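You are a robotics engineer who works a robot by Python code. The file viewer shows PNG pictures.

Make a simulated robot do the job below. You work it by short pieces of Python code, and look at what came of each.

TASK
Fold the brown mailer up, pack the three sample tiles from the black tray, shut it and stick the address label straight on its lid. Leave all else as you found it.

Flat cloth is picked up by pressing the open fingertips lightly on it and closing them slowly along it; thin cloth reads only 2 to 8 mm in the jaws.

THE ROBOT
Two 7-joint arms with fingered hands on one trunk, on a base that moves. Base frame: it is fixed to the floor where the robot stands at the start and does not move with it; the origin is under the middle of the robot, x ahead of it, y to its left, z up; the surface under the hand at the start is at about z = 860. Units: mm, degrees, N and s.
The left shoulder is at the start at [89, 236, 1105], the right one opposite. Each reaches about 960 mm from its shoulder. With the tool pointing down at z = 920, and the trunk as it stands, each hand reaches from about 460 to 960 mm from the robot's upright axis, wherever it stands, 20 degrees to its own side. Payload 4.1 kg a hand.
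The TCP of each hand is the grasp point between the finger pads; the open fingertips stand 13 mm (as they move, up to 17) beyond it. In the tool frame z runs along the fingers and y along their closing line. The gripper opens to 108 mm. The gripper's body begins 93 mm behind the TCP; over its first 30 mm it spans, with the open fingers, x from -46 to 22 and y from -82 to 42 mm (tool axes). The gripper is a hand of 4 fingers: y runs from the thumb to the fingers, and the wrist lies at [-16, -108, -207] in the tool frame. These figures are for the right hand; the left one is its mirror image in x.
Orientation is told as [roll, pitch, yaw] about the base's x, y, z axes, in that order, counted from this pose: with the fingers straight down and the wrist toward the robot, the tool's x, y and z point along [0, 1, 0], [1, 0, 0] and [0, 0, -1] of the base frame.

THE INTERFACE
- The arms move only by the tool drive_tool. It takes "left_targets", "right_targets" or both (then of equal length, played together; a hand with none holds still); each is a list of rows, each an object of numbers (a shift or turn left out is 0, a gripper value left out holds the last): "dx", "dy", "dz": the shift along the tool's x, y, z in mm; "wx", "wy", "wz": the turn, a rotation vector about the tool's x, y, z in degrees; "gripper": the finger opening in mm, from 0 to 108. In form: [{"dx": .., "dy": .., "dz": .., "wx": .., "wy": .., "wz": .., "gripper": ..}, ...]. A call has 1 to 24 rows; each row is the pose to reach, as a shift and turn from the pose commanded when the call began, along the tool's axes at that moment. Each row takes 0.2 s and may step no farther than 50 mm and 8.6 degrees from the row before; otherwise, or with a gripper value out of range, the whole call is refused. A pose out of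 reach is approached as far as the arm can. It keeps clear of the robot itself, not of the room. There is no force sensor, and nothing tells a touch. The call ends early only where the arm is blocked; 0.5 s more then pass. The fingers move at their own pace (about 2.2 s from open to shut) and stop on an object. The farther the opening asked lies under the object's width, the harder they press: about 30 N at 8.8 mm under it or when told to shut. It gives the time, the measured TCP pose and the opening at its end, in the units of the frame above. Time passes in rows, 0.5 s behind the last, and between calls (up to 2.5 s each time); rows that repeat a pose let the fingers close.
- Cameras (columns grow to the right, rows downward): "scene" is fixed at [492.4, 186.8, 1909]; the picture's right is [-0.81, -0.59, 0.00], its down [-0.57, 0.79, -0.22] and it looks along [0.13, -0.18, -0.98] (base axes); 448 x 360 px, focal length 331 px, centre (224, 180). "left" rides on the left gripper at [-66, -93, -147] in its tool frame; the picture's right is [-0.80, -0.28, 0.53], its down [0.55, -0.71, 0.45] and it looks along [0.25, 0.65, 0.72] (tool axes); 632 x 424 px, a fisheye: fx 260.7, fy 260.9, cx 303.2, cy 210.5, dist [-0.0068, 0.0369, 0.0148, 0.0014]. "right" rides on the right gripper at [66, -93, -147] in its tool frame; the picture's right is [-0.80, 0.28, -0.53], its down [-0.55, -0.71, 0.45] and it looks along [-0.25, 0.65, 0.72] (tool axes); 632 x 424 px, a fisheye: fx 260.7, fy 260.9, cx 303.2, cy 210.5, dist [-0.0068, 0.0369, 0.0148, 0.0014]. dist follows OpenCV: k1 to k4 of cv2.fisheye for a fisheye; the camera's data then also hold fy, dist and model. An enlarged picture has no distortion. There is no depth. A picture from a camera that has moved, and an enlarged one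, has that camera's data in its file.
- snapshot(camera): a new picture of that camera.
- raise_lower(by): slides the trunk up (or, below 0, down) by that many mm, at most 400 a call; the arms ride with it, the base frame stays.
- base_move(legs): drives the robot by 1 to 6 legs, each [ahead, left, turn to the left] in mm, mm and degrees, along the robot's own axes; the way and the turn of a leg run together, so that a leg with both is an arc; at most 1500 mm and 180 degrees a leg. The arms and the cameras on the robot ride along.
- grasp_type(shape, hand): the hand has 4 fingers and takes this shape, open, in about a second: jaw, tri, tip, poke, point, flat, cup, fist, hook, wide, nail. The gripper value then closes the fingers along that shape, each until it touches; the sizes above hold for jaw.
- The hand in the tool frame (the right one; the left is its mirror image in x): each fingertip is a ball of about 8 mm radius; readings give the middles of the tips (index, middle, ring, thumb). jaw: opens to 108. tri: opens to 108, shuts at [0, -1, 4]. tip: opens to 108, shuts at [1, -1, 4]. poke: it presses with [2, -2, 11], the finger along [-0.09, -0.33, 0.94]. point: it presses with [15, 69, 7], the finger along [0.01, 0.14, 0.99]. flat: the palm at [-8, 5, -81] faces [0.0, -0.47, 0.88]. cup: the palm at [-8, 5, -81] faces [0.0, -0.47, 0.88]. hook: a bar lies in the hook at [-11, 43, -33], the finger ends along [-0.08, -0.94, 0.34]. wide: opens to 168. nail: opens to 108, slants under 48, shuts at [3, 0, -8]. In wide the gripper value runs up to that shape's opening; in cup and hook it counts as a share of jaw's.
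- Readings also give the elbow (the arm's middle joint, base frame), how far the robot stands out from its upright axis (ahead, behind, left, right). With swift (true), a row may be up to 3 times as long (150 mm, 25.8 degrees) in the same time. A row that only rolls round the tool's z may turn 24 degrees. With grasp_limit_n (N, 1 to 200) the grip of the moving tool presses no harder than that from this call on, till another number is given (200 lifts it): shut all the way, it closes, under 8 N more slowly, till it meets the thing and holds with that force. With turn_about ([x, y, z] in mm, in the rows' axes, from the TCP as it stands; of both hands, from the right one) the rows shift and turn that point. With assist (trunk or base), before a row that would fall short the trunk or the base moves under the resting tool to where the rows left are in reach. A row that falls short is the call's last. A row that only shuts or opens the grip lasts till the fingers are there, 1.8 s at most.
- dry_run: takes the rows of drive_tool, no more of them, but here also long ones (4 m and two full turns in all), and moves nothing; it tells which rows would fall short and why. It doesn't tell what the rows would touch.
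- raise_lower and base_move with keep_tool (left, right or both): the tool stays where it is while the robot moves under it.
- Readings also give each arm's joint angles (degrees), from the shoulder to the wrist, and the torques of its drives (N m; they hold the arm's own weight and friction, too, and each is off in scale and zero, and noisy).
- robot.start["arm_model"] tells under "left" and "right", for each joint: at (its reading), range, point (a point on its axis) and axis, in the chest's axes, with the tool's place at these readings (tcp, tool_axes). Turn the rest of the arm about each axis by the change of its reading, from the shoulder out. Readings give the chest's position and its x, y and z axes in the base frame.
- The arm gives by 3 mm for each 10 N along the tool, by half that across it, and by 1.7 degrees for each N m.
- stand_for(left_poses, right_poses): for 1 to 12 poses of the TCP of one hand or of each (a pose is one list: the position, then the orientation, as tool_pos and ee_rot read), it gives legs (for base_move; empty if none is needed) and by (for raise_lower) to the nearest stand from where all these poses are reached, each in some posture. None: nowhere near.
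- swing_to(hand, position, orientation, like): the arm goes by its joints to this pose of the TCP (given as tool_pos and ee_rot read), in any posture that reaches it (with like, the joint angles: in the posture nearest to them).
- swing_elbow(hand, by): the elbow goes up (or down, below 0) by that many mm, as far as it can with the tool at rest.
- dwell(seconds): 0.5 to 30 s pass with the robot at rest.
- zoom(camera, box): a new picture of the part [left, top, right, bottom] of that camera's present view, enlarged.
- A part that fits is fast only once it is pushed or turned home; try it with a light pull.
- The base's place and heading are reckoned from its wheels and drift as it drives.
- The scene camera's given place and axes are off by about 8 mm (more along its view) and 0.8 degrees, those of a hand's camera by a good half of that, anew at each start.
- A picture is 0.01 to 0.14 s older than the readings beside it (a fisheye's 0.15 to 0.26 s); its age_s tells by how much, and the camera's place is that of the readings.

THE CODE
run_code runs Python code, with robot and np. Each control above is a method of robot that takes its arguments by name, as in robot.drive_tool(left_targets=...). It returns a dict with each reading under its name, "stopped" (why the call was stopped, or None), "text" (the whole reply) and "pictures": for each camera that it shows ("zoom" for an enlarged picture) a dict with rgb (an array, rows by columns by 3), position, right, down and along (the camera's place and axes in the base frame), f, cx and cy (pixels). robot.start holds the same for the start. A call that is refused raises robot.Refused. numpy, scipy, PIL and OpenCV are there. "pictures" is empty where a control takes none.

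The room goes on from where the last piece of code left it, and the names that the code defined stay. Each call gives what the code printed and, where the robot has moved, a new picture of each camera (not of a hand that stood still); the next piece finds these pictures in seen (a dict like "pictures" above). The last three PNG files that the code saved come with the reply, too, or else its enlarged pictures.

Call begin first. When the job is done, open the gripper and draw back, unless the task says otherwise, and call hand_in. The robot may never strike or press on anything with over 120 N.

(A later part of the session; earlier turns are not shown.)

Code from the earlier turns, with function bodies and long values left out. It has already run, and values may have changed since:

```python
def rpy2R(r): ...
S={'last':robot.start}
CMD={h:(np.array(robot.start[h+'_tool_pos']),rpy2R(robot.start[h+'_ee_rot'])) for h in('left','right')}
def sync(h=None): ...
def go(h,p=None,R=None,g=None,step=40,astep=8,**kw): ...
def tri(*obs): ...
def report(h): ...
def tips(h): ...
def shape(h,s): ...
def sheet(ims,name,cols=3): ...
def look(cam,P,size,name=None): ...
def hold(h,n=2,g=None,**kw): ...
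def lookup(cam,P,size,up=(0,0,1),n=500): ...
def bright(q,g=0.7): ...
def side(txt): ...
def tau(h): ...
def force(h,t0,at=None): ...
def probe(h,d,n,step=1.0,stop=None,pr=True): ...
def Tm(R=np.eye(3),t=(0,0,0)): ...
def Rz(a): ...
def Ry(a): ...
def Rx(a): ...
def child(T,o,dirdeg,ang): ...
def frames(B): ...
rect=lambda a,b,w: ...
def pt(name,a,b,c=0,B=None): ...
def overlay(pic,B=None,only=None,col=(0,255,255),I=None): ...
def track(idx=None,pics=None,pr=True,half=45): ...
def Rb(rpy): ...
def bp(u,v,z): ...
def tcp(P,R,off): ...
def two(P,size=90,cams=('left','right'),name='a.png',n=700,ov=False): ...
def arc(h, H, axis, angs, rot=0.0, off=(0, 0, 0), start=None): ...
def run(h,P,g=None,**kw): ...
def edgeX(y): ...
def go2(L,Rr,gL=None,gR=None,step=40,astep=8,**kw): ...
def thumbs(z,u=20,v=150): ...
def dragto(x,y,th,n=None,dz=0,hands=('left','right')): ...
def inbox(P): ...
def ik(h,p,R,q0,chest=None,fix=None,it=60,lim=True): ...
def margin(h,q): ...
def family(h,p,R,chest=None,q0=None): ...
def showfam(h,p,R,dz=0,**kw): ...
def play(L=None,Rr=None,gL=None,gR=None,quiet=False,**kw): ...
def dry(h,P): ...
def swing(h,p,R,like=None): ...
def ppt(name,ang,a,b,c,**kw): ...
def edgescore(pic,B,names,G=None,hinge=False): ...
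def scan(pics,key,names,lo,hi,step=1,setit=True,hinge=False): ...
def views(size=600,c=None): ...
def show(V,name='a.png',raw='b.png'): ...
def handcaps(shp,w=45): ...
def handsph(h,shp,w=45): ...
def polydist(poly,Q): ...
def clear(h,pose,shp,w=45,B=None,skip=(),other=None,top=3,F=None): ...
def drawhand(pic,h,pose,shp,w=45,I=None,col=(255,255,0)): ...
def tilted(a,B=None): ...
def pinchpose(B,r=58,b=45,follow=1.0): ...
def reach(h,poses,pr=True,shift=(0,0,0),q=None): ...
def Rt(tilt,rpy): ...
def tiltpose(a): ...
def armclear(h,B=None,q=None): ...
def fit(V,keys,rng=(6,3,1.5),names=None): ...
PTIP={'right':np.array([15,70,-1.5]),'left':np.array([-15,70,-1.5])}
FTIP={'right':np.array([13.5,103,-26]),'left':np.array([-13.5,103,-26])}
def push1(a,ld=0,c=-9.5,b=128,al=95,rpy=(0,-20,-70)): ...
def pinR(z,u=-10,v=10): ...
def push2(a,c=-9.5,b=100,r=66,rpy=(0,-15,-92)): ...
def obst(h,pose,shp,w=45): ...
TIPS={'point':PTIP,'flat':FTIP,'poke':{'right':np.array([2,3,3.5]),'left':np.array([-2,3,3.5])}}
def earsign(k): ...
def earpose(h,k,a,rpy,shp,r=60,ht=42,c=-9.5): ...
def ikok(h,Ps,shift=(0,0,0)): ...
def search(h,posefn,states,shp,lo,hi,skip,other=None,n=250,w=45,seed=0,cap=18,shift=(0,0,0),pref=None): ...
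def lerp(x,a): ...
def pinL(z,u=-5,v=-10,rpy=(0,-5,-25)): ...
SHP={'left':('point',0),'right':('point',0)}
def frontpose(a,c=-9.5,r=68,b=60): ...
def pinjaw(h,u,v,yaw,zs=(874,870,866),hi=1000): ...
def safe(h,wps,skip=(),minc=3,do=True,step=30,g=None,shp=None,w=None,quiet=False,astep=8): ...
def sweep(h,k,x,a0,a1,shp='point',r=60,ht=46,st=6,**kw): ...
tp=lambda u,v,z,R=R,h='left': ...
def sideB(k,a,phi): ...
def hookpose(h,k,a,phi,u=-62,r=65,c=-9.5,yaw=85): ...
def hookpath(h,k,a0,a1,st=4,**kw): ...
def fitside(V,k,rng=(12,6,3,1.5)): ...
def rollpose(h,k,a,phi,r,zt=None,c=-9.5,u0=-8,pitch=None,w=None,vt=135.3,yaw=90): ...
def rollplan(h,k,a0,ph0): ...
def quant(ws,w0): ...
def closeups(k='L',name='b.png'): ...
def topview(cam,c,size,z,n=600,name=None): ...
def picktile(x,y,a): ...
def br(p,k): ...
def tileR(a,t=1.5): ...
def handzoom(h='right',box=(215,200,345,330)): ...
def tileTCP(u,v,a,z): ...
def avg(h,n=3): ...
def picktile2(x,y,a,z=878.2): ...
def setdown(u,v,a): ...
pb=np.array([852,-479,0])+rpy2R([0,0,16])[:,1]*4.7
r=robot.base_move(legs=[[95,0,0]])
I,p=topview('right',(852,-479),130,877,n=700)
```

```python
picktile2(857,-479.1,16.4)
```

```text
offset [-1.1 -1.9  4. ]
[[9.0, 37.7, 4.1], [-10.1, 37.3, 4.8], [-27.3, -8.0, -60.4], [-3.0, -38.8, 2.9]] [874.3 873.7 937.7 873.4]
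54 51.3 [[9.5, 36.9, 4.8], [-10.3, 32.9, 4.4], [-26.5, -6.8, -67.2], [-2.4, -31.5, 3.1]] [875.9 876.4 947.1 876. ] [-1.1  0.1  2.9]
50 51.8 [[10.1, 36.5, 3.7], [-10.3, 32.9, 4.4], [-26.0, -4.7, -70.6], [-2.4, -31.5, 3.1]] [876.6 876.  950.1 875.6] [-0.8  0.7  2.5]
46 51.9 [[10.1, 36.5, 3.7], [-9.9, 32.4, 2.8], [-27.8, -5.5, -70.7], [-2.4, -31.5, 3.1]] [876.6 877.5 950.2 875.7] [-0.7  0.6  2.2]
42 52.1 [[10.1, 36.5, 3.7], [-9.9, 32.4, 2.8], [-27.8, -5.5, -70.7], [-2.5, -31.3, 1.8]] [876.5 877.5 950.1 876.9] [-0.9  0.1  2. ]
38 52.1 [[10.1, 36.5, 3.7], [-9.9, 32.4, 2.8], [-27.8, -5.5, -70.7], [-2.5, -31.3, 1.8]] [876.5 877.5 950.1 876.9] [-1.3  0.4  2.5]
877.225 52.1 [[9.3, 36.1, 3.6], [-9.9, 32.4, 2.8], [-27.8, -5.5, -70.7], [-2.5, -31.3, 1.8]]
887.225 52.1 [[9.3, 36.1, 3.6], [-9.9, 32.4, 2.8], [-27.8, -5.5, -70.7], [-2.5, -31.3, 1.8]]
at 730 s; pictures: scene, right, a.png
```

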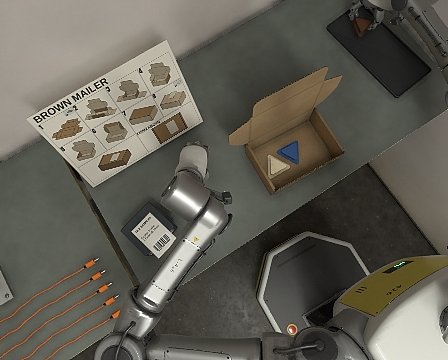

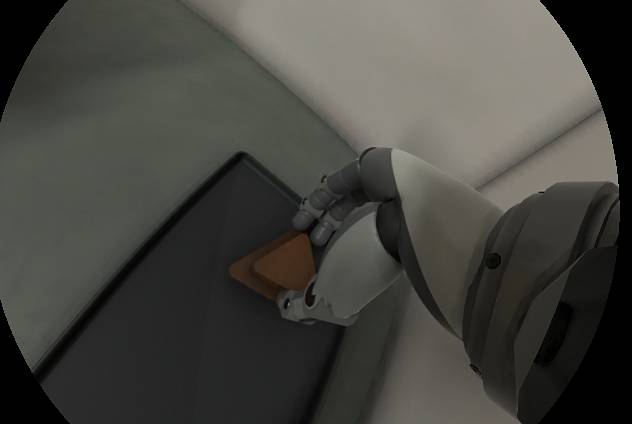

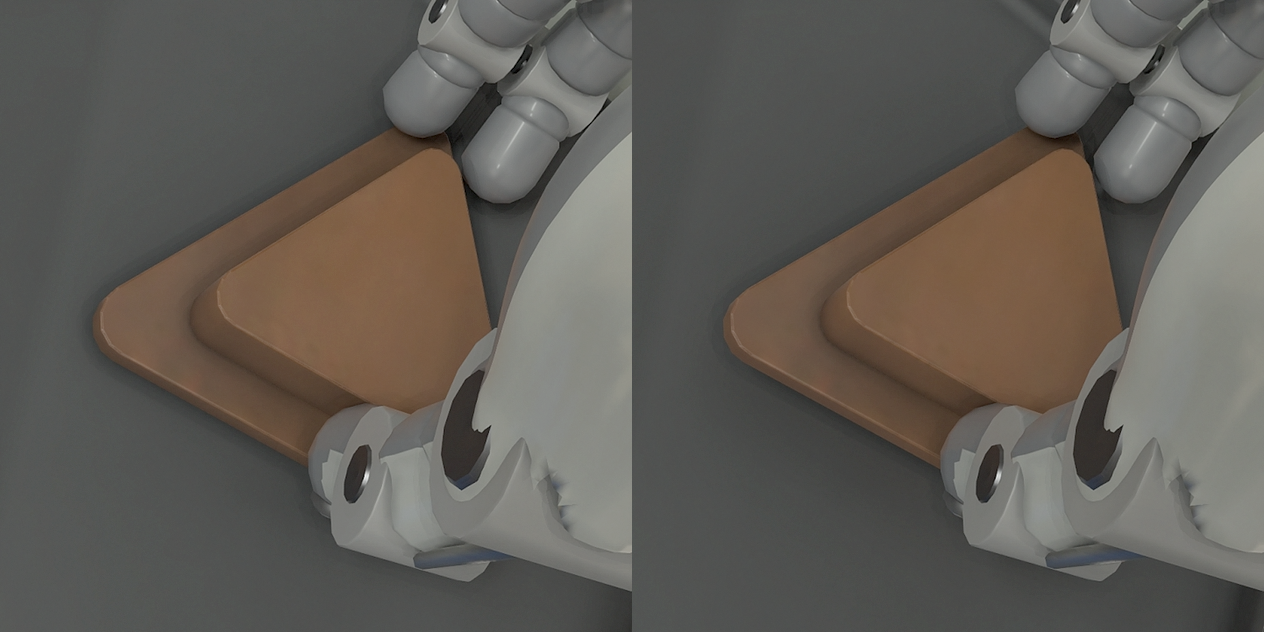

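```python
p0=CMD['right'][0]
go('right',p0+[0,0,18],step=5,quiet=True)
safe('right',[([700,-320,905],tileR(0))],step=15,astep=5)
r=robot.base_move(legs=[[-95,0,0]],keep_tool='right'); S['last']=r; print(r['stopped'],r['robot x, y, heading']); sync('left'); sync('right'); report('left'); report('right')
print(S['last']['right_fingertips'])
wps=[([600,-280,925],tileR(0)),([570,-240,985],tileR(0)),(tileTCP(-8,-64,0,985),tileR(0)),(tileTCP(-8,-64,0,878),tileR(0))]
safe('right',wps,do=False,skip=(('base',''),('table','')))
```

```text
path right clear ((33.1, 'table', 'thumb2'), 14) of 23 block 626 ik margin 33 elbow 511
right pos [ 696.8 -322.3  907.4] rpy [ 0.1 -1.6  0.2] err [-3.2 -2.3  2.4] [ 0.1 -0.1  0.2] w 52.2 elb [ 290. -515. 1073.] q [ 32.  63. -38. 112.  39. -68.  51.]
None [-28.9, 113.5, -24.6]
left pos [ 519.6  278.2 1059.7] rpy [ -0.2   0.3 -30. ] err [0. 0. 0.] [0. 0. 0.] w 59.6 elb [ 220.  606. 1169.] q [ 48.  71. -35. 132.  69. -73.  38.]
right pos [ 701.6 -321.8  907.1] rpy [ 0.  -1.5  0.2] err [0. 0. 0.] [0. 0. 0.] w 52.2 elb [ 269. -470. 1071.] q [ 43.  54. -41.  92.  43. -64.  42.]
[[9.3, 36.1, 3.6], [-9.9, 32.4, 2.8], [-27.8, -5.5, -70.7], [-2.5, -31.3, 1.8]]
path right clear ((13.9, 'inR', 'ring0'), 47) of 48 block 383 ik margin 15 elbow 501
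at 738 s; pictures: scene, right, left
```

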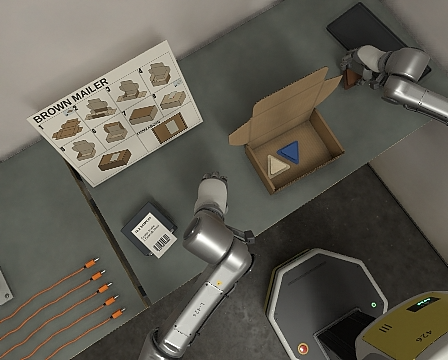

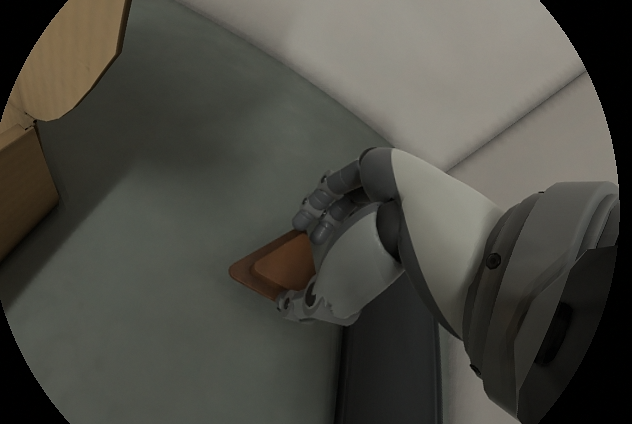

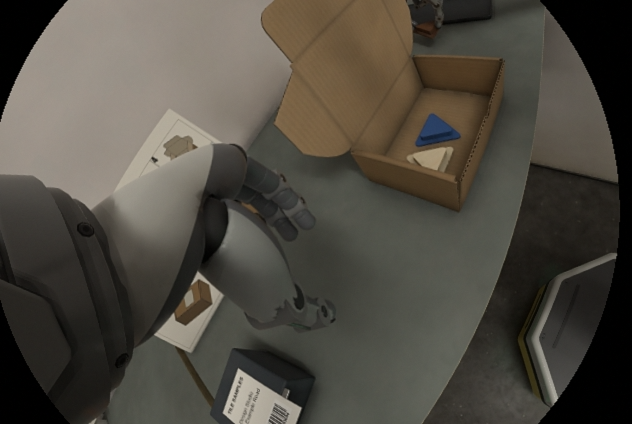

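```python
safe('right',wps[:3],step=15)
print(S['last']['right_fingertips'])
Ia,pa=topview('right',(567,-12),300,868); Ib,pb_=topview('left',(567,-12),300,868)
sheet([Ia,Ib],'a.png')
```

```text
path right clear ((29.6, 'dustR', 'index0'), 23) of 37 block 420 ik margin 15 elbow 502
right pos [563.4 -76.2 984. ] rpy [-0.1 -1.4  0.2] err [-0.4 -0.1 -1. ] [-0.1  0.1  0.2] w 37.4 elb [ 326. -387. 1055.] q [  51.   40.  -50.  124.   32. -100.   73.]
[[8.6, 24.6, 4.2], [-9.2, 26.3, 4.7], [-26.7, -6.3, -64.9], [-0.9, -23.1, 2.3]]
at 744 s; pictures: scene, right, a.png
```

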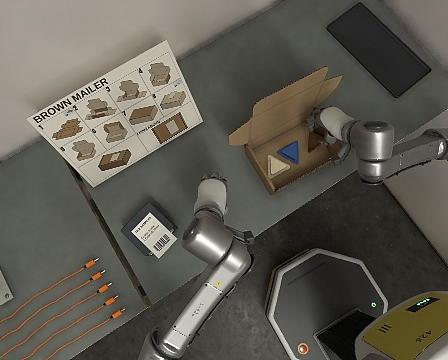

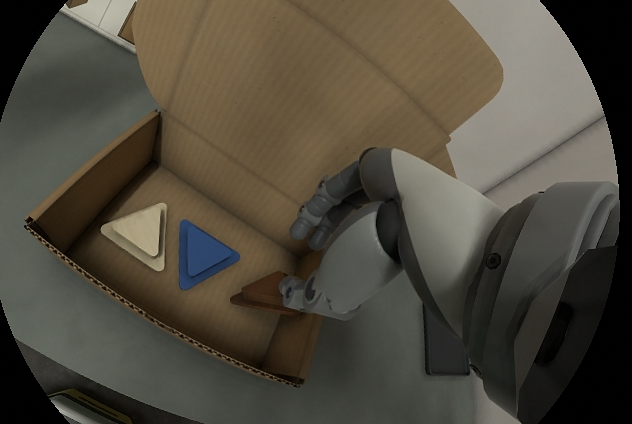

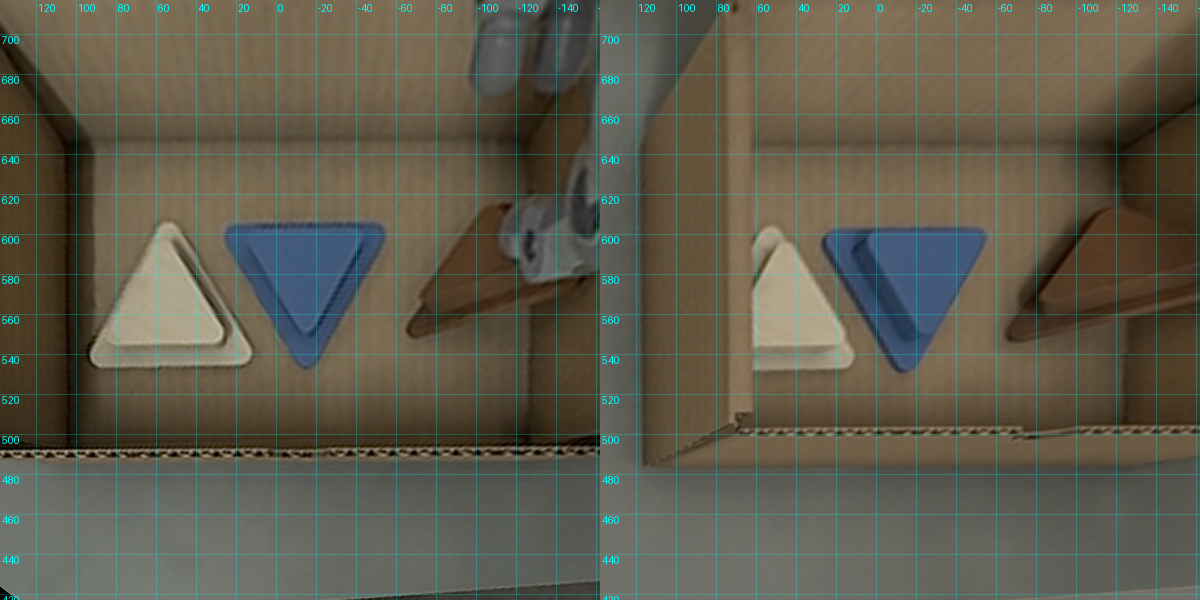

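```python
zl=bright(lookup('left',[570,-100,885],150,n=600))
hold('right',2,60,quiet=True); SHP['right']=('tri',60)
safe('right',[([560,-130,1000],tileR(0))],step=25)
zr=bright(lookup('right',[570,-100,885],150,n=600))
zs=bright(lookup('scene',[570,-100,885],150,up=(1,0,0),n=600))
sheet([zl,zr],'a.png'); sheet([zs],'b.png')
```

```text
path right clear ((35.9, 'lid', 'index0'), 1) of 6 block 429 ik margin 16 elbow 425
right pos [ 558.4 -129.8  999.6] rpy [ 0.  -1.6  0.3] err [-1.6  0.2 -0.4] [ 0.  -0.1  0.3] w 58.9 elb [ 304. -427. 1066.] q [ 48.  47. -44. 128.  36. -98.  69.]
at 747 s; pictures: scene, right, a.png, b.png
```

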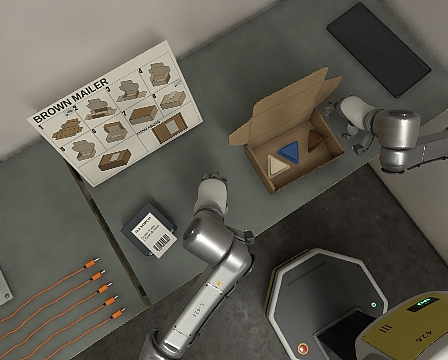

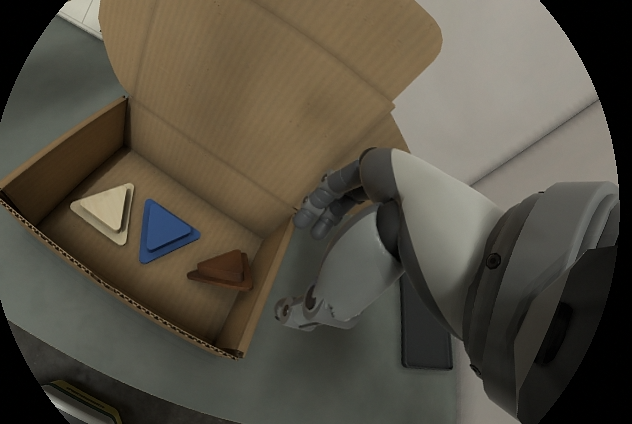

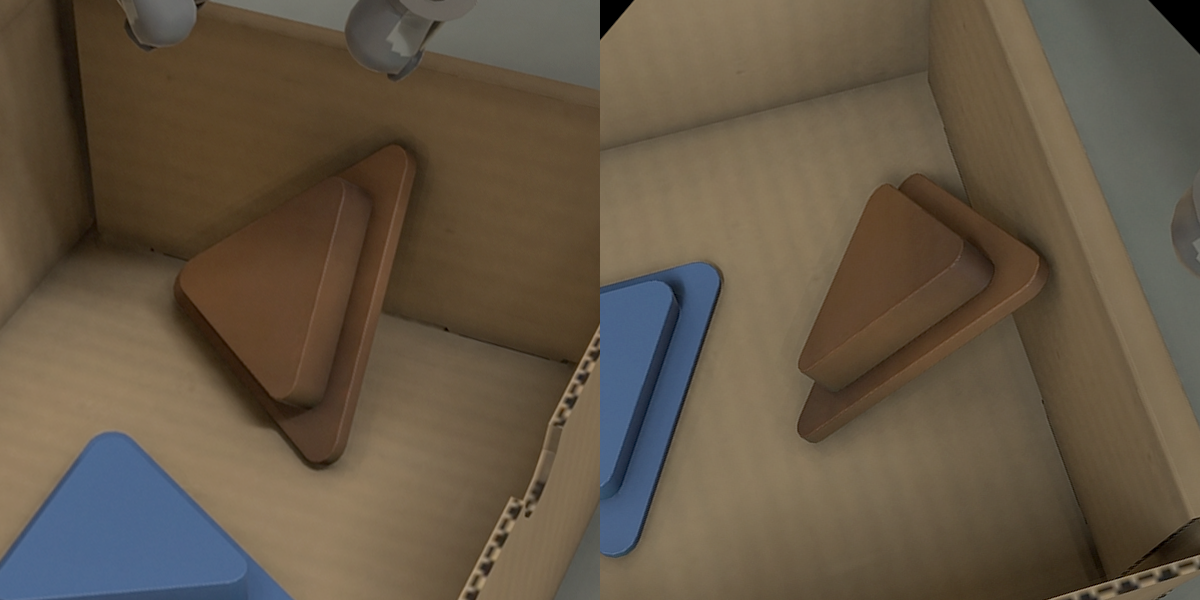

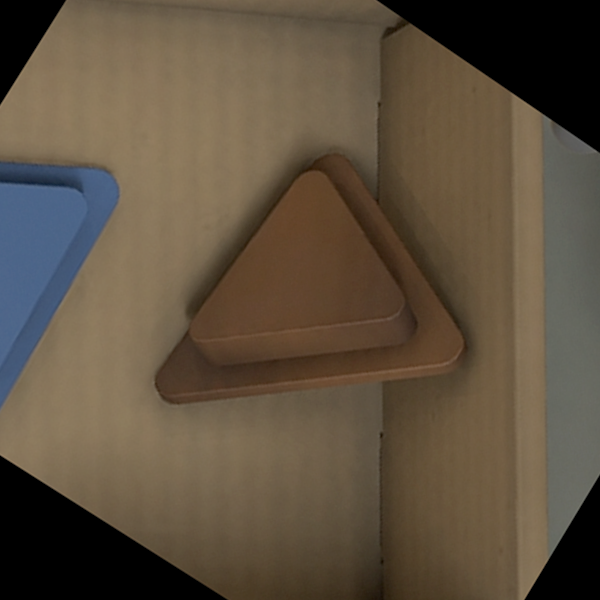

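```python
def rawpic(q): return q
print(zl.keys())
A_=tri((zl,(322,443)),(zr,(215,425)),(zs,(178,378))); C_=tri((zl,(398,165)),(zr,(422,268)),(zs,(441,343))); B_=tri((zr,(317,190)),(zs,(332,175)))
print(A_,B_,C_)
print(PTIP,FTIP,TIPS)
```

```text
dict_keys(['position', 'right', 'down', 'along', 'f', 'cx', 'cy', 'rgb'])
(array([551. , -72.6, 867.3]), [0.9083572789945024, 1.2572759916676872, 1.4982786959980887]) (array([ 605.6, -114.8,  871.5]), [0.4395015671762709, 0.43950156717641425]) (array([ 556.1, -125.1,  914.9]), [1.4690166074203352, 1.3007291744429277, 0.19151910384544518])
{'right': array([15. , 70. , -1.5]), 'left': array([-15. ,  70. ,  -1.5])} {'right': array([ 13.5, 103. , -26. ]), 'left': array([-13.5, 103. , -26. ])} {'point': {'right': array([15. , 70. , -1.5]), 'left': array([-15. ,  70. ,  -1.5])}, 'flat': {'right': array([ 13.5, 103. , -26. ]), 'left': array([-13.5, 103. , -26. ])}, 'poke': {'right': array([2. , 3. , 3.5]), 'left': array([-2. ,  3. ,  3.5])}}
at 747 s; pictures: none, as the robot has not moved
```

```python
pts_=[np.array(p,float) for p in ([530,-88,950],[530,-88,873],[545,-80,873],[562,-68,873])]
for shp in ('point','poke'):
    def pf(x,i):
        R=rpy2R(x); return (tcp(pts_[i],R,TIPS[shp]['right']),R)
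    for lo,hi in (([-35,-35,-110],[35,35,-20]),([-35,-35,20],[35,35,120])):
        search('right',pf,[{}]*4,shp,lo,hi,skip=(('base','index'),('table','index')),n=160,other=(CMD['left'],)+SHP['left'])
```

```text
point score -10.2 [ 35. -19. -44.] (-10.2, 'front', 'index0') (np.float64(10.064740645721628), np.float64(349.9236912174108))
point score 1.8 [-29.  35.  60.] (1.8, 'front', 'thumb0') (np.float64(14.130491650387128), np.float64(406.6820628188155))
poke score -10.8 [ 21.  -3. -20.] (-10.8, 'front', 'thumb1') (np.float64(11.900053589282805), np.float64(406.1765207352213))
poke score 16.6 [-4. 32. 70.] (16.6, 'base', 'middle0') (np.float64(20.155176627181874), np.float64(367.17973269765685))
at 747 s; pictures: none, as the robot has not moved
```

```python
from scipy.spatial import ConvexHull, cKDTree
def tilepts(A,B,C):
    A,B,C=map(np.array,(A,B,C)); n=np.cross(B-A,C-A); n/=np.linalg.norm(n); n*=np.sign(n[2]); c=(A+B+C)/3; out=[]
    for k,r,hs in((1,6,(0,-3.5)),(27.3/np.linalg.norm(A-c),4.5,(5,10))):
        V=[c+(v-c)*k for v in(A,B,C)]; e1=(B-A)/np.linalg.norm(B-A); e2=np.cross(n,e1)
        for h in hs:
            for i in range(3):
                for t in np.linspace(0,1,25):
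                    for a in np.arange(0,360,45): out.append(V[i]*(1-t)+V[(i+1)%3]*t+n*h+r*(np.cos(np.radians(a))*e1+np.sin(np.radians(a))*e2))
    return np.array(out)
TP=tilepts(A_[0],B_[0],C_[0]); KT=cKDTree(TP)
def flat(x,y,a): return tilepts(*[np.array([x+40*np.cos(np.radians(a+k)),y+40*np.sin(np.radians(a+k)),867]) for k in (0,120,240)])
KO=cKDTree(np.r_[flat(579,-14,60),flat(559,52,0)])
def tclear(P,shp,K,skip=None):
    N,Q,Rd=handsph('right',shp,0); Q=P[0]+Q@P[1].T; d=K.query(Q)[0]-Rd
    if skip: d[np.linalg.norm(Q-skip[0],axis=1)<skip[1]]=99
    return d.min(),N[d.argmin()]
pts_=[np.array(p,float) for p in ([532,-86,950],[532,-86,873],[545,-79,873],[560,-70,873])]
for shp in ('poke',):
    def pf(x,i):
        R=rpy2R(x); return (tcp(pts_[i],R,TIPS[shp]['right']),R)
    def pref(x):
        a=min(tclear(pf(x,1),shp,KT,(pts_[1],9))[0],tclear(pf(x,3),shp,KO)[0]); return max(0,10-a)*2
    for lo,hi in (([-35,-35,-110],[35,35,-20]),([-35,-35,-20],[35,35,45]),([-35,-35,45],[35,35,120])):
        x=search('right',pf,[{}]*4,shp,lo,hi,skip=(('base','index'),('table','index')),n=200,other=(CMD['left'],)+SHP['left'],pref=pref,cap=14)
        print(tclear(pf(x,1),shp,KT,(pts_[1],9)),tclear(pf(x,1),shp,KT),tclear(pf(x,3),shp,KO),rpy2R(x)@np.array([-.09,-.33,.94]))
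```

```text
poke score -19.6 [ 35. -33. -45.] (-14.5, 'front', 'palm') (np.float64(16.15408088629431), np.float64(361.858483285808))
(np.float64(7.431614261848017), np.str_('index2')) (np.float64(5.46681996747717), np.str_('index2')) (np.float64(24.483157784575315), np.str_('index2')) [ 0.4  0.2 -0.9]
poke score -7.1 [-11.  35.  45.] (13.7, 'front', 'thumb0') (np.float64(12.557496981754838), np.float64(346.8733997239202))
(np.float64(-0.3915023635132062), np.str_('index1')) (np.float64(-0.3915023635132062), np.str_('index1')) (np.float64(1.2886365209705009), np.str_('middle0')) [-0.4 -0.7 -0.6]
poke score 5.6 [-8. 29. 76.] None (np.float64(24.357561021655357), np.float64(378.73781179947105))
(np.float64(6.011117769061055), np.str_('index2')) (np.float64(4.800099300257681), np.str_('index2')) (np.float64(5.824623177162064), np.str_('middle0')) [ 0.  -0.8 -0.6]
at 747 s; pictures: none, as the robot has not moved
```

```python
for x in ([-8,29,76],[-8,22,85],[-12,20,90],[-15,15,90],[-15,20,80],[-20,15,85],[-20,10,95],[-10,15,100]):
    Ps=[pf(x,i) for i in range(4)]
    print(x,min(clear('right',P,'poke',0,skip=(('base','index'),('table','index')),top=1)[0] for P in Ps),'%.1f %s %.1f %s'%(tclear(Ps[1],'poke',KT,(pts_[1],9))+tclear(Ps[3],'poke',KO)),ikok('right',Ps),rpy2R(x)@np.array([-.09,-.33,.94]))
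```

```text
[-8, 29, 76] (14.7, 'inR', 'thumb0') 6.0 index2 5.9 middle0 (np.float64(24.408529550412254), np.float64(378.9385902066079)) [ 0.  -0.8 -0.6]
[-8, 22, 85] (3.8, 'inR', 'thumb0') 7.8 index2 11.4 middle0 (np.float64(28.654550039048516), np.float64(404.12199229084246)) [ 0.2 -0.7 -0.7]
[-12, 20, 90] (-0.1, 'inR', 'thumb0') 9.1 index2 13.3 middle0 (np.float64(25.75963337593086), np.float64(417.40342299381075)) [ 0.3 -0.6 -0.7]
[-15, 15, 90] (-5.9, 'inR', 'thumb0') 9.5 index2 17.4 middle0 (np.float64(23.104590046228438), np.float64(436.621269212977)) [ 0.3 -0.5 -0.8]
[-15, 20, 80] (3.4, 'inR', 'thumb0') 8.0 index2 13.5 middle0 (np.float64(23.216458834721465), np.float64(417.4500599243588)) [ 0.2 -0.7 -0.7]
[-20, 15, 85] (-4.2, 'inR', 'thumb0') 9.4 index2 17.5 middle0 (np.float64(19.40105509875727), np.float64(441.7497254548988)) [ 0.4 -0.6 -0.7]
[-20, 10, 95] (-13.3, 'inR', 'thumb0') 10.8 index2 21.7 index1 (np.float64(20.506015333032693), np.float64(459.5405343690009)) [ 0.4 -0.4 -0.8]
[-10, 15, 100] (-7.6, 'inR', 'thumb0') 10.2 index2 17.3 middle0 (np.float64(28.31716127409257), np.float64(427.5241274557448)) [ 0.3 -0.5 -0.8]
at 747 s; pictures: none, as the robot has not moved
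```

```python
x=[-8,27,78]; Rk=rpy2R(x); off=TIPS['poke']['right']
go('right',[550,-110,1010],step=20,quiet=True)
shape('right','poke'); SHP['right']=('poke',0); hold('right',1,quiet=True,grasp_limit_n=200)
print(S['last']['right_fingertips'])
safe('right',[(tcp([532,-86,1000],Rk,off),Rk),(tcp([532,-86,900],Rk,off),Rk)],step=20)
print(tips('right'))
sheet([bright(lookup('left',[555,-90,890],170,n=600)),bright(lookup('right',[555,-90,890],170,n=600))],'a.png')
```

```text
right poke [[2.0, 6.7, 5.1], [-8.9, -4.2, -48.6], [-27.1, -8.0, -53.4], [6.5, -0.5, -40.5]] 0.0
[[3.1, 1.3, 4.1], [-8.2, -3.8, -50.9], [-27.3, -8.3, -58.2], [6.0, -2.8, -43.9]]
path right clear ((23.2, 'inR', 'thumb1'), 31) of 32 block 401 ik margin 17 elbow 419
right pos [532.8 -88.3 904.8] rpy [-7.9 27.1 78.2] err [-0.4 -1.   0.1] [-0.1  0.1  0.2] w 0.0 elb [ 345. -381. 1096.] q [ 58.  42. -58. 113.  66. -88.  -6.]
[[529.6 -88.7 901.1]
 [538.  -68.8 952.4]
 [555.7 -72.  963.2]
 [524.6 -69.3 944.1]]
at 753 s; pictures: scene, right, a.png
```

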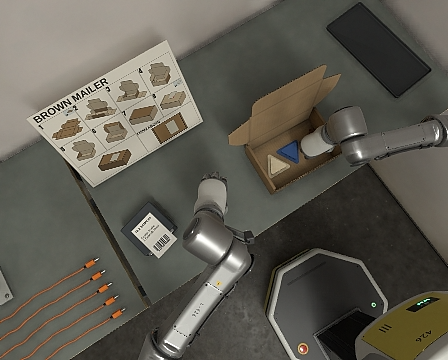

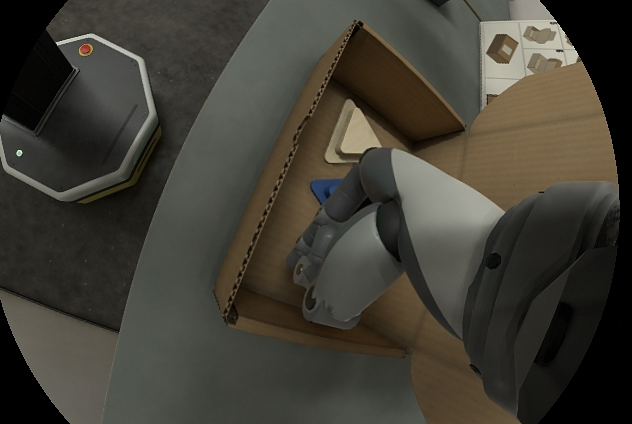

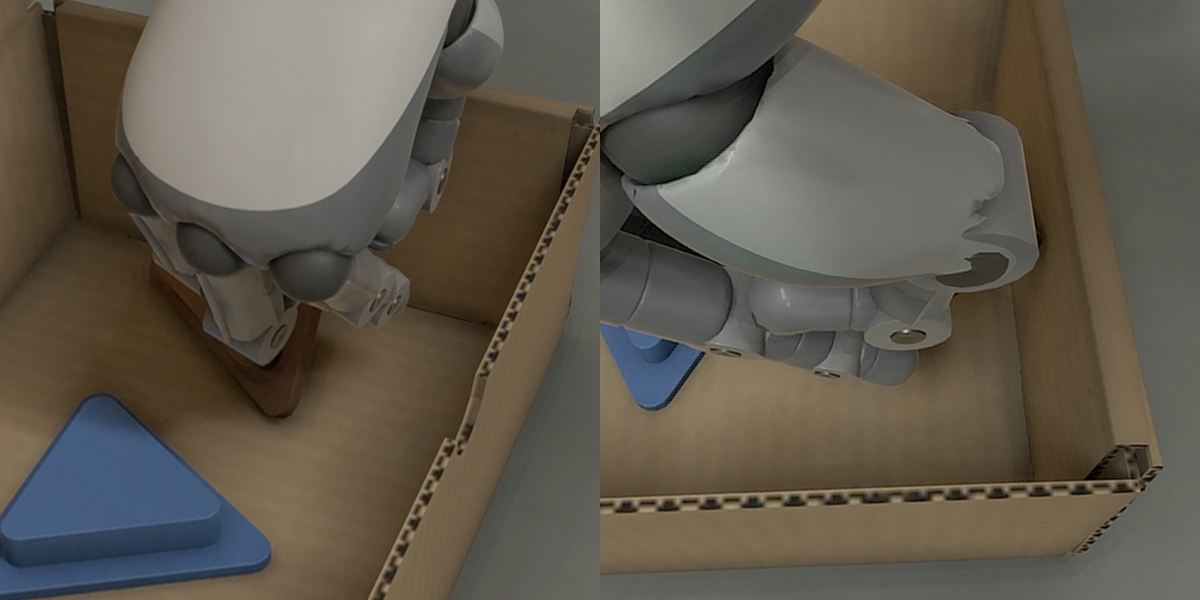

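```python
off=np.array([3.1,1.3,4.1])
def fpos(p): return tcp(p,Rk,off)
ims=[]
t0=tau('right')
go('right',fpos([531,-87,874]),step=6,quiet=True); print(tips('right')[0],force('right',t0)); ims.append(bright(lookup('left',[555,-90,885],150,n=500)))
for p in ([540,-83,874],[548,-78,874]):
    go('right',fpos(p),step=3,quiet=True); print(tips('right')[0],force('right',t0)); ims.append(bright(lookup('left',[555,-90,885],150,n=500)))
sheet(ims,'a.png')
```

```text
[527.7 -88.3 873.2] [ 0.6 -0.4  0.1]
[538.9 -83.1 873.4] [ 1.1  0.5 -1.5]
[547.1 -77.6 874.7] [ 0.7 -0.  -1.8]
at 757 s; pictures: scene, right, a.png
```

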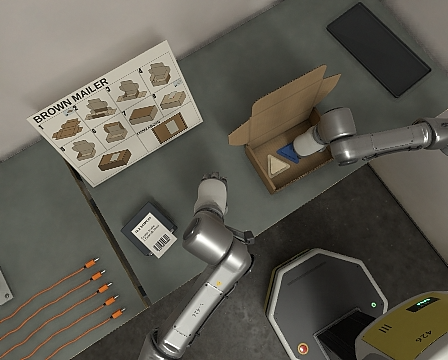

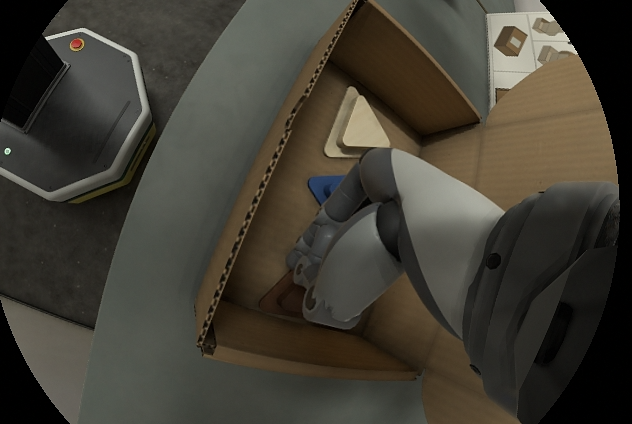

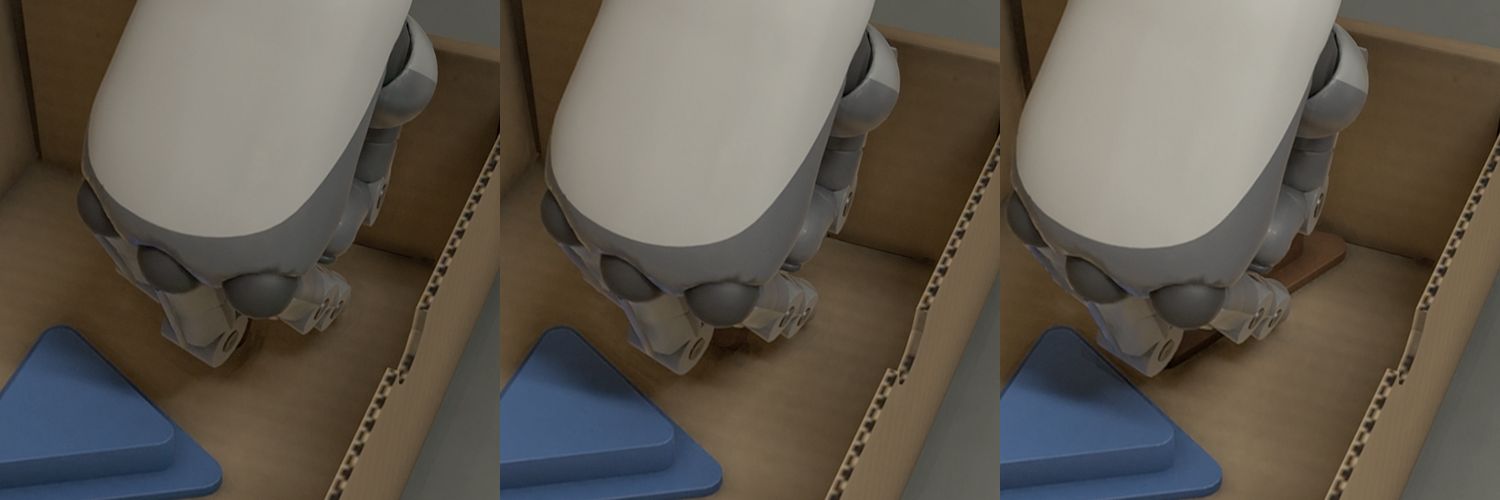

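```python
go('right',fpos([540,-80,880]),step=4,quiet=True); go('right',fpos([540,-80,900]),step=10,quiet=True); go('right',fpos([540,-80,985]),step=30,quiet=True)
Ia,pa=topview('right',(567,-40),240,867); Ib,pb_=topview('left',(567,-40),240,867)
sheet([Ia,Ib],'a.png'); sheet([bright(lookup('left',[565,-90,875],130,n=600))],'b.png')
```

```text
at 760 s; pictures: scene, right, a.png, b.png
```

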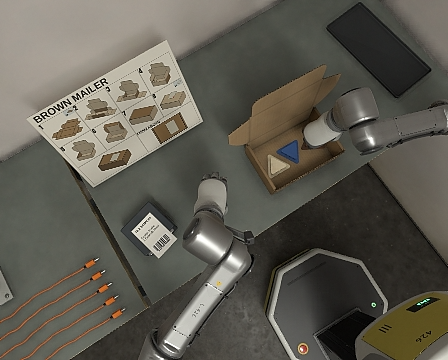

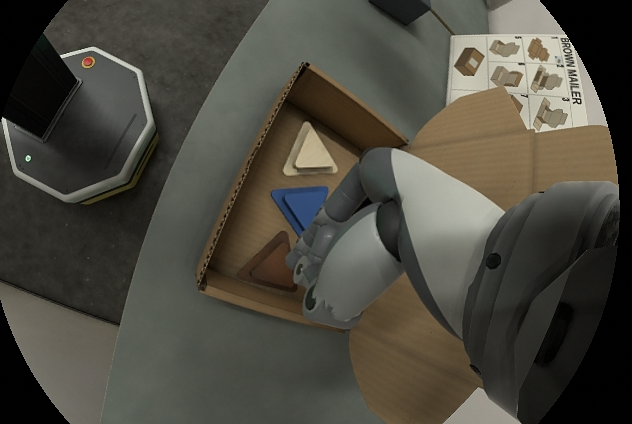

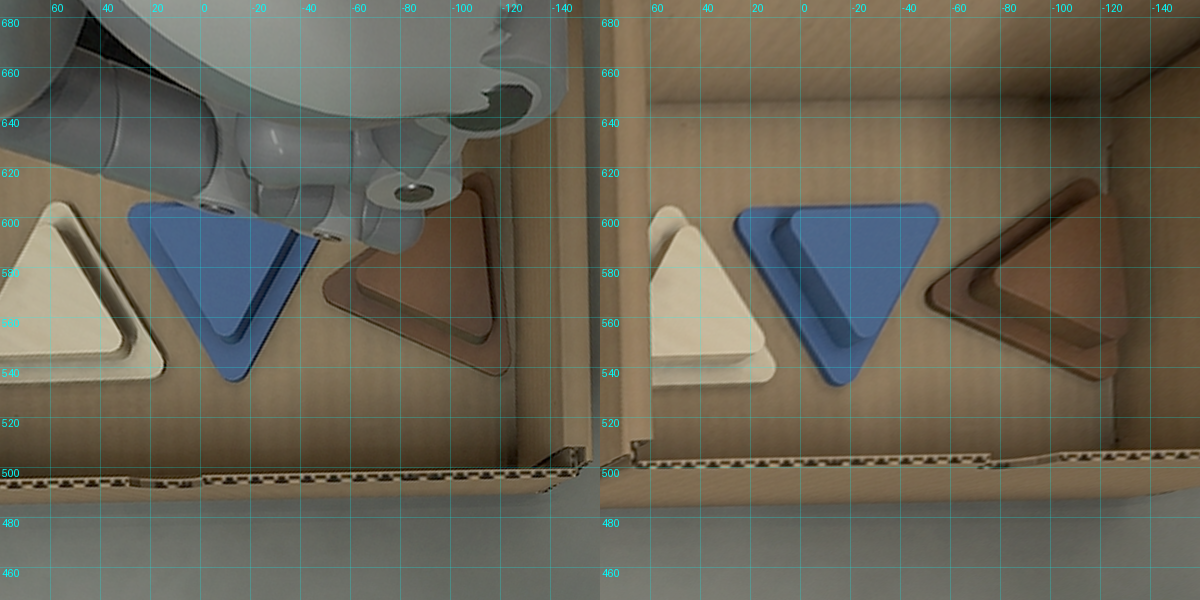

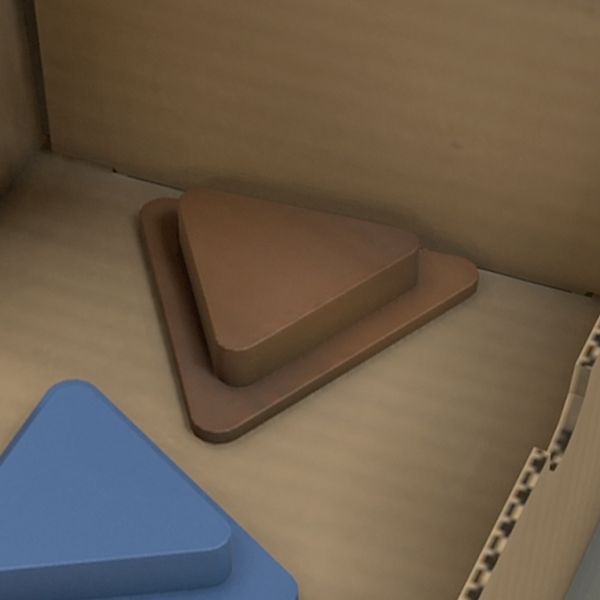

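```python
safe('right',[(fpos([572,-92,985]),Rk),(fpos([572,-92,892]),Rk)],step=20)
t0=tau('right')
probe('right',[0,0,-1],10,1.0,stop=2.5)
print(tips('right')[0])
```

```text
path right clear ((14.7, 'inR', 'thumb0'), 13) of 14 block 405 ik margin 22 elbow 370
right pos [574.1 -91.6 897.7] rpy [-7.9 27.  78.2] err [-0.5  0.1  1.1] [0.  0.1 0.2] w 0.0 elb [ 357. -366. 1095.] q [ 60.  40. -58. 104.  67. -86. -12.]
0 cmd [574.6 -91.7 895.6] meas [573.7 -92.1 895.8] lag -0.9 F [-0.2 -0.6  0.3] tipz [892.1 943.4 954.2 935.1] df [0. 0. 0. 0.]
1 cmd [574.6 -91.7 894.6] meas [574.6 -91.3 894.4] lag -1.3 F [-0.3 -1.2  0.7] tipz [890.7 942.  952.8 933.7] df [0. 0. 0. 0.]
2 cmd [574.6 -91.7 893.6] meas [574.1 -92.1 893.7] lag -1.0 F [ 0.  -1.1  0.6] tipz [890.  941.3 952.1 933. ] df [0. 0. 0. 0.]
3 cmd [574.6 -91.7 892.6] meas [573.1 -92.2 892.7] lag -1.0 F [0.2 0.  0.3] tipz [889.  940.3 951.1 932. ] df [0. 0. 0. 0.]
4 cmd [574.6 -91.7 891.6] meas [574.  -90.8 890.1] lag -2.6 F [ 0.4 -0.9  0.6] tipz [886.8 937.7 948.5 929.4] df [0.9 0.  0.  0. ]
5 cmd [574.6 -91.7 890.6] meas [573.9 -91.7 891.2] lag -0.5 F [ 0.1 -0.1  0.4] tipz [888.5 938.8 949.6 930.5] df [2.8 0.  0.  0. ]
6 cmd [574.6 -91.7 889.6] meas [574.2 -90.7 890.2] lag -0.5 F [-0.7 -1.1  2. ] tipz [887.9 937.8 948.6 930.3] df [2.6 0.  0.  1.6]
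7 cmd [574.6 -91.7 888.6] meas [574.2 -92.2 888.4] lag -1.3 F [ 0.4 -0.8  4.4] tipz [886.1 936.1 946.9 928.1] df [2.6 0.  0.  0.4]
[570.6 -94.8 886.1]
at 766 s; pictures: scene, right
```

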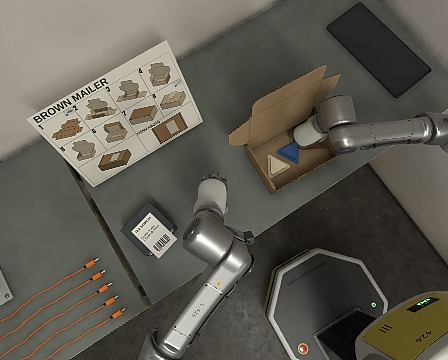

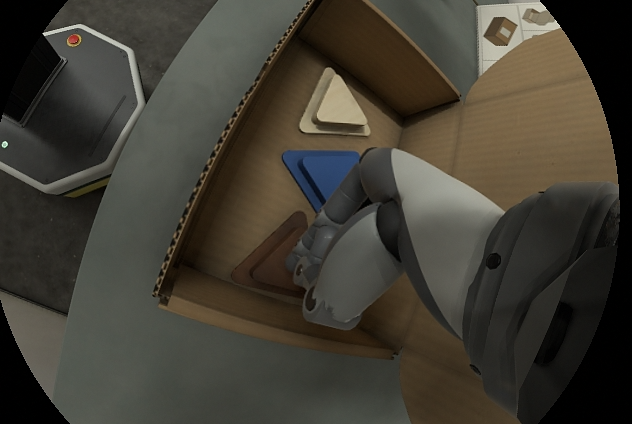

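```python
go('right',CMD['right'][0]+[-13,16,0.5],step=3); print(force('right',t0))
go('right',CMD['right'][0]+[0,0,12],step=4,quiet=True); go('right',fpos([545,-78,990]),step=30,quiet=True)
Ia,pa=topview('right',(567,-40),240,867); Ib,pb_=topview('left',(567,-40),240,867)
sheet([Ia,Ib],'a.png')
```

```text
right pos [560.7 -76.6 889.7] rpy [-8.  26.9 78.2] err [-0.9 -1.   0.6] [ 0.1 -0.   0.2] w 0.0 elb [ 358. -362. 1089.] q [ 59.  39. -59. 106.  65. -86. -10.]
[-1.1 -1.1  4.4]
at 770 s; pictures: scene, right, a.png
```

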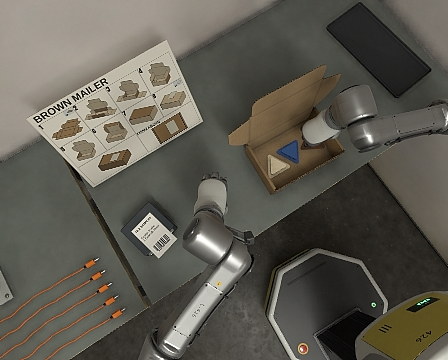

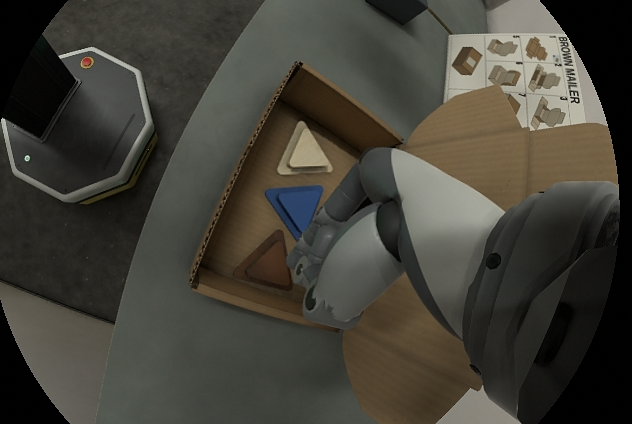

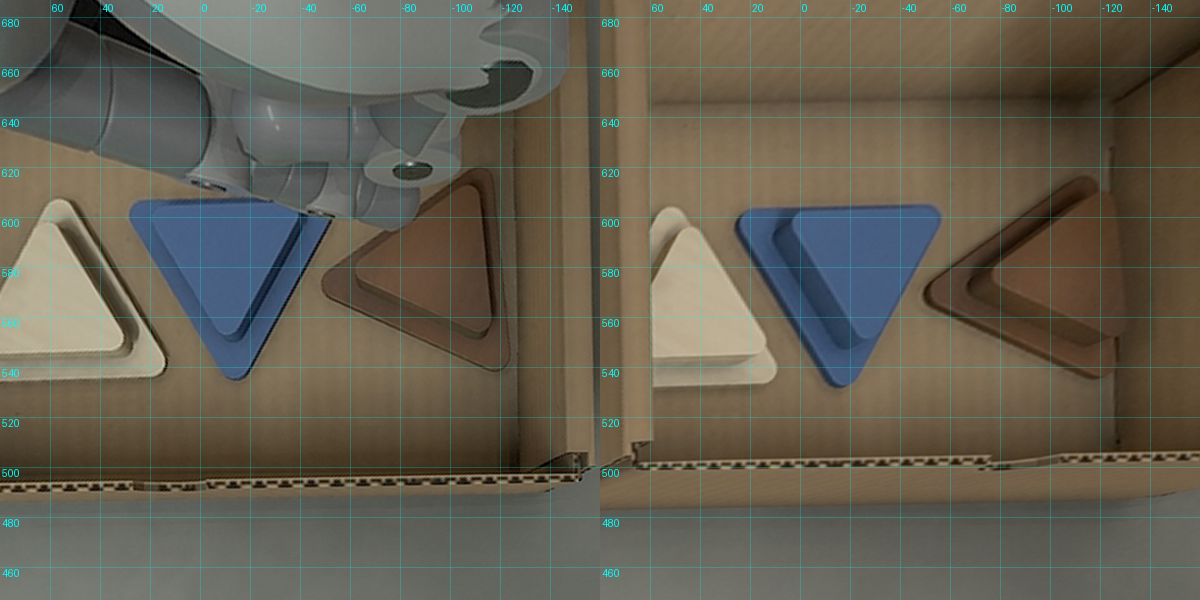

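```python
Ia,pa=topview('right',(575,-100),100,877,n=600); Ib,pb_=topview('left',(575,-100),100,877,n=600); Ic,_=topview('right',(575,-100),100,863.5,n=600)
sheet([Ia,Ib,Ic],'a.png')
safe('right',[([545,-130,1010],rpy2R([0,10,50])),([540,-330,1020],rpy2R([0,0,20]))],step=30)
pts_=[np.array(p,float) for p in ([585,-117,960],[585,-119,877],[573,-102,877])]
def pf(x,i):
    R=rpy2R(x); return (tcp(pts_[i],R,TIPS['point']['left']),R)
x=search('left',pf,[{}]*3,'point',[-20,-20,-110],[20,5,-40],skip=(('base','index'),('table','index'),('inR','index2'),('sideR','index2'),('eBR','index2'),('eFR','index2')),n=160,other=(CMD['right'],)+SHP['right'],pref=lambda x:0.1*(abs(x[0])+abs(x[1])))
```

```text
path right clear ((50.7, 'lid', 'ring0'), 8) of 30 block 414 ik margin 21 elbow 555
right pos [ 539.3 -332.2 1017.8] rpy [-0.3 -0.1 20.1] err [-0.7 -2.2 -2.2] [-0.2 -0.2  0.1] w 0.0 elb [ 155. -561. 1149.] q [ 29.  76. -22. 124.  67. -68.  30.]
point score 7.7 [ -0. -15. -71.] (9.2, 'inR', 'index1') (np.float64(42.22466060006852), np.float64(398.6832999239142))
at 773 s; pictures: scene, right, a.png
```

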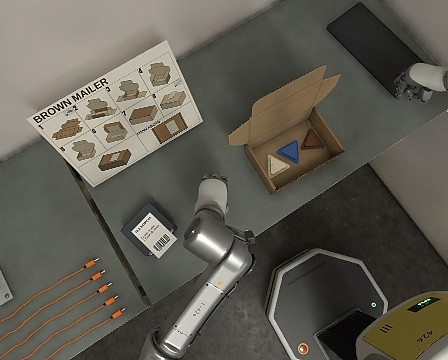

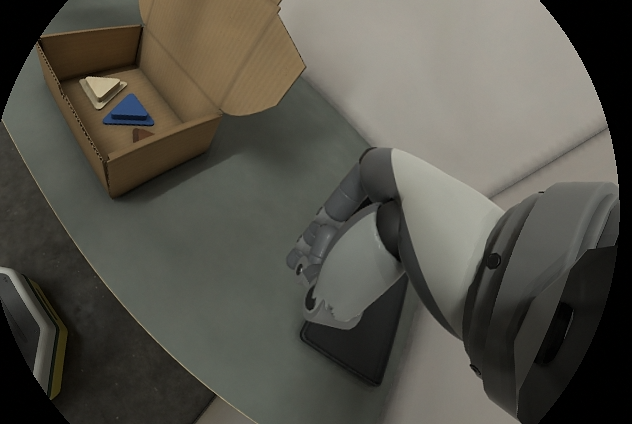

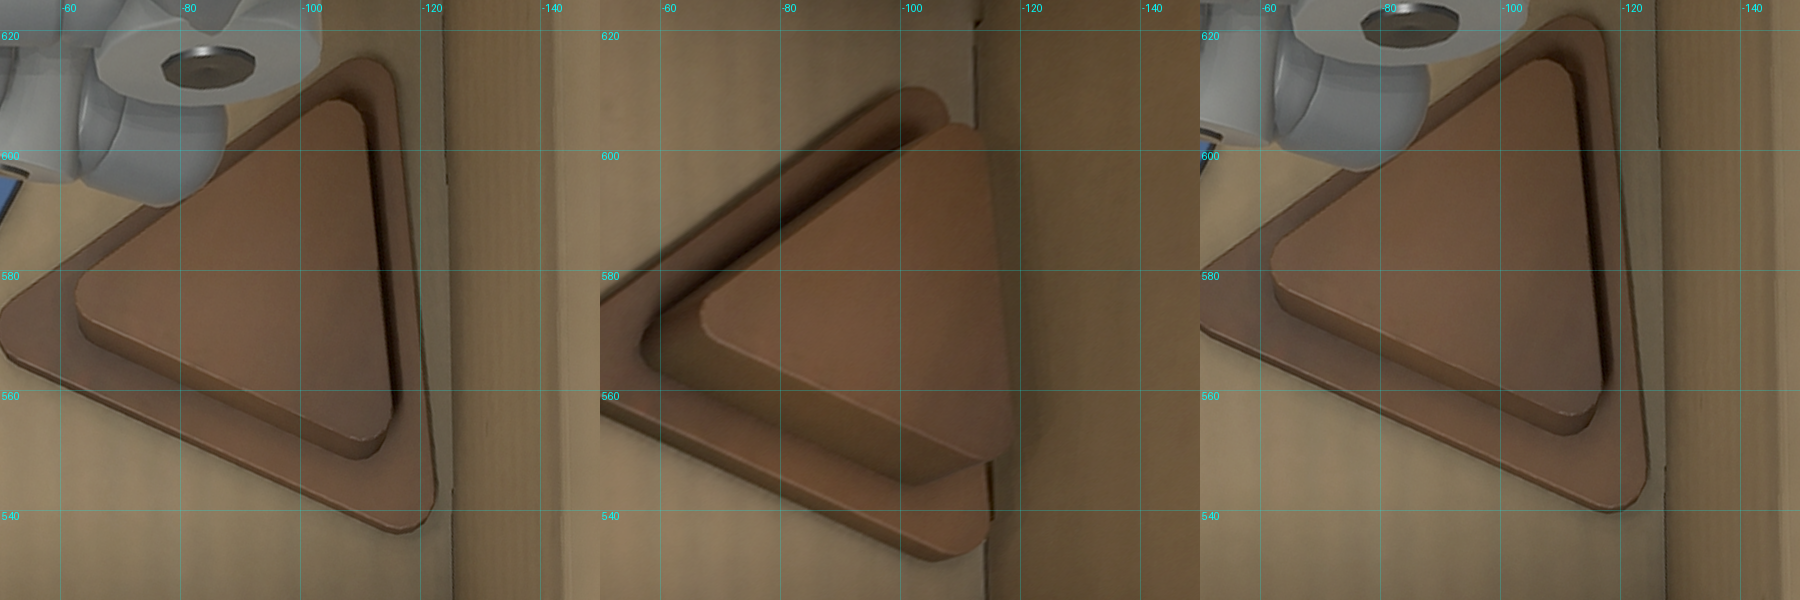

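```python
shape('left','point'); SHP['left']=('point',0); hold('left',1,quiet=True,grasp_limit_n=200); print(S['last']['left_fingertips'])
Rl=rpy2R([0,-15,-71]); offl=np.array(S['last']['left_fingertips'][0])
def lpos(p): return tcp(p,Rl,offl)
safe('left',[([520,180,1040],rpy2R([0,-8,-60])),(lpos([570,-60,1000]),Rl),(lpos([588,-108,960]),Rl),(lpos([588,-113,900]),Rl)],step=25)
print(tips('left')[0])
sheet([bright(lookup('left',[585,-112,885],100,n=600)),bright(lookup('scene',[585,-112,885],100,up=(1,0,0),n=600))],'a.png')
```

```text
left point [[-14.4, 69.2, -0.8], [10.5, -8.3, -58.7], [27.6, -12.2, -60.9], [-11.1, 36.5, -28.7]] 0.1
[[-14.8, 68.6, 0.0], [10.7, -7.8, -60.8], [27.7, -9.6, -68.1], [-10.7, 33.6, -29.2]]
path left clear ((8.4, 'inR', 'index2'), 43) of 44 block 179 ik margin 14 elbow 593
left pos [581.9 -47.8 883.8] rpy [  0.2 -14.9 -70.9] err [ 1.5 -2.3  1.6] [ 0.2 -0.2  0.2] w 0.1 elb [ 338.  384. 1016.] q [ 51.  28. -55.  99.  60. -48.  -2.]
[ 589.7 -115.3  901.4]
at 780 s; pictures: scene, left, a.png
```

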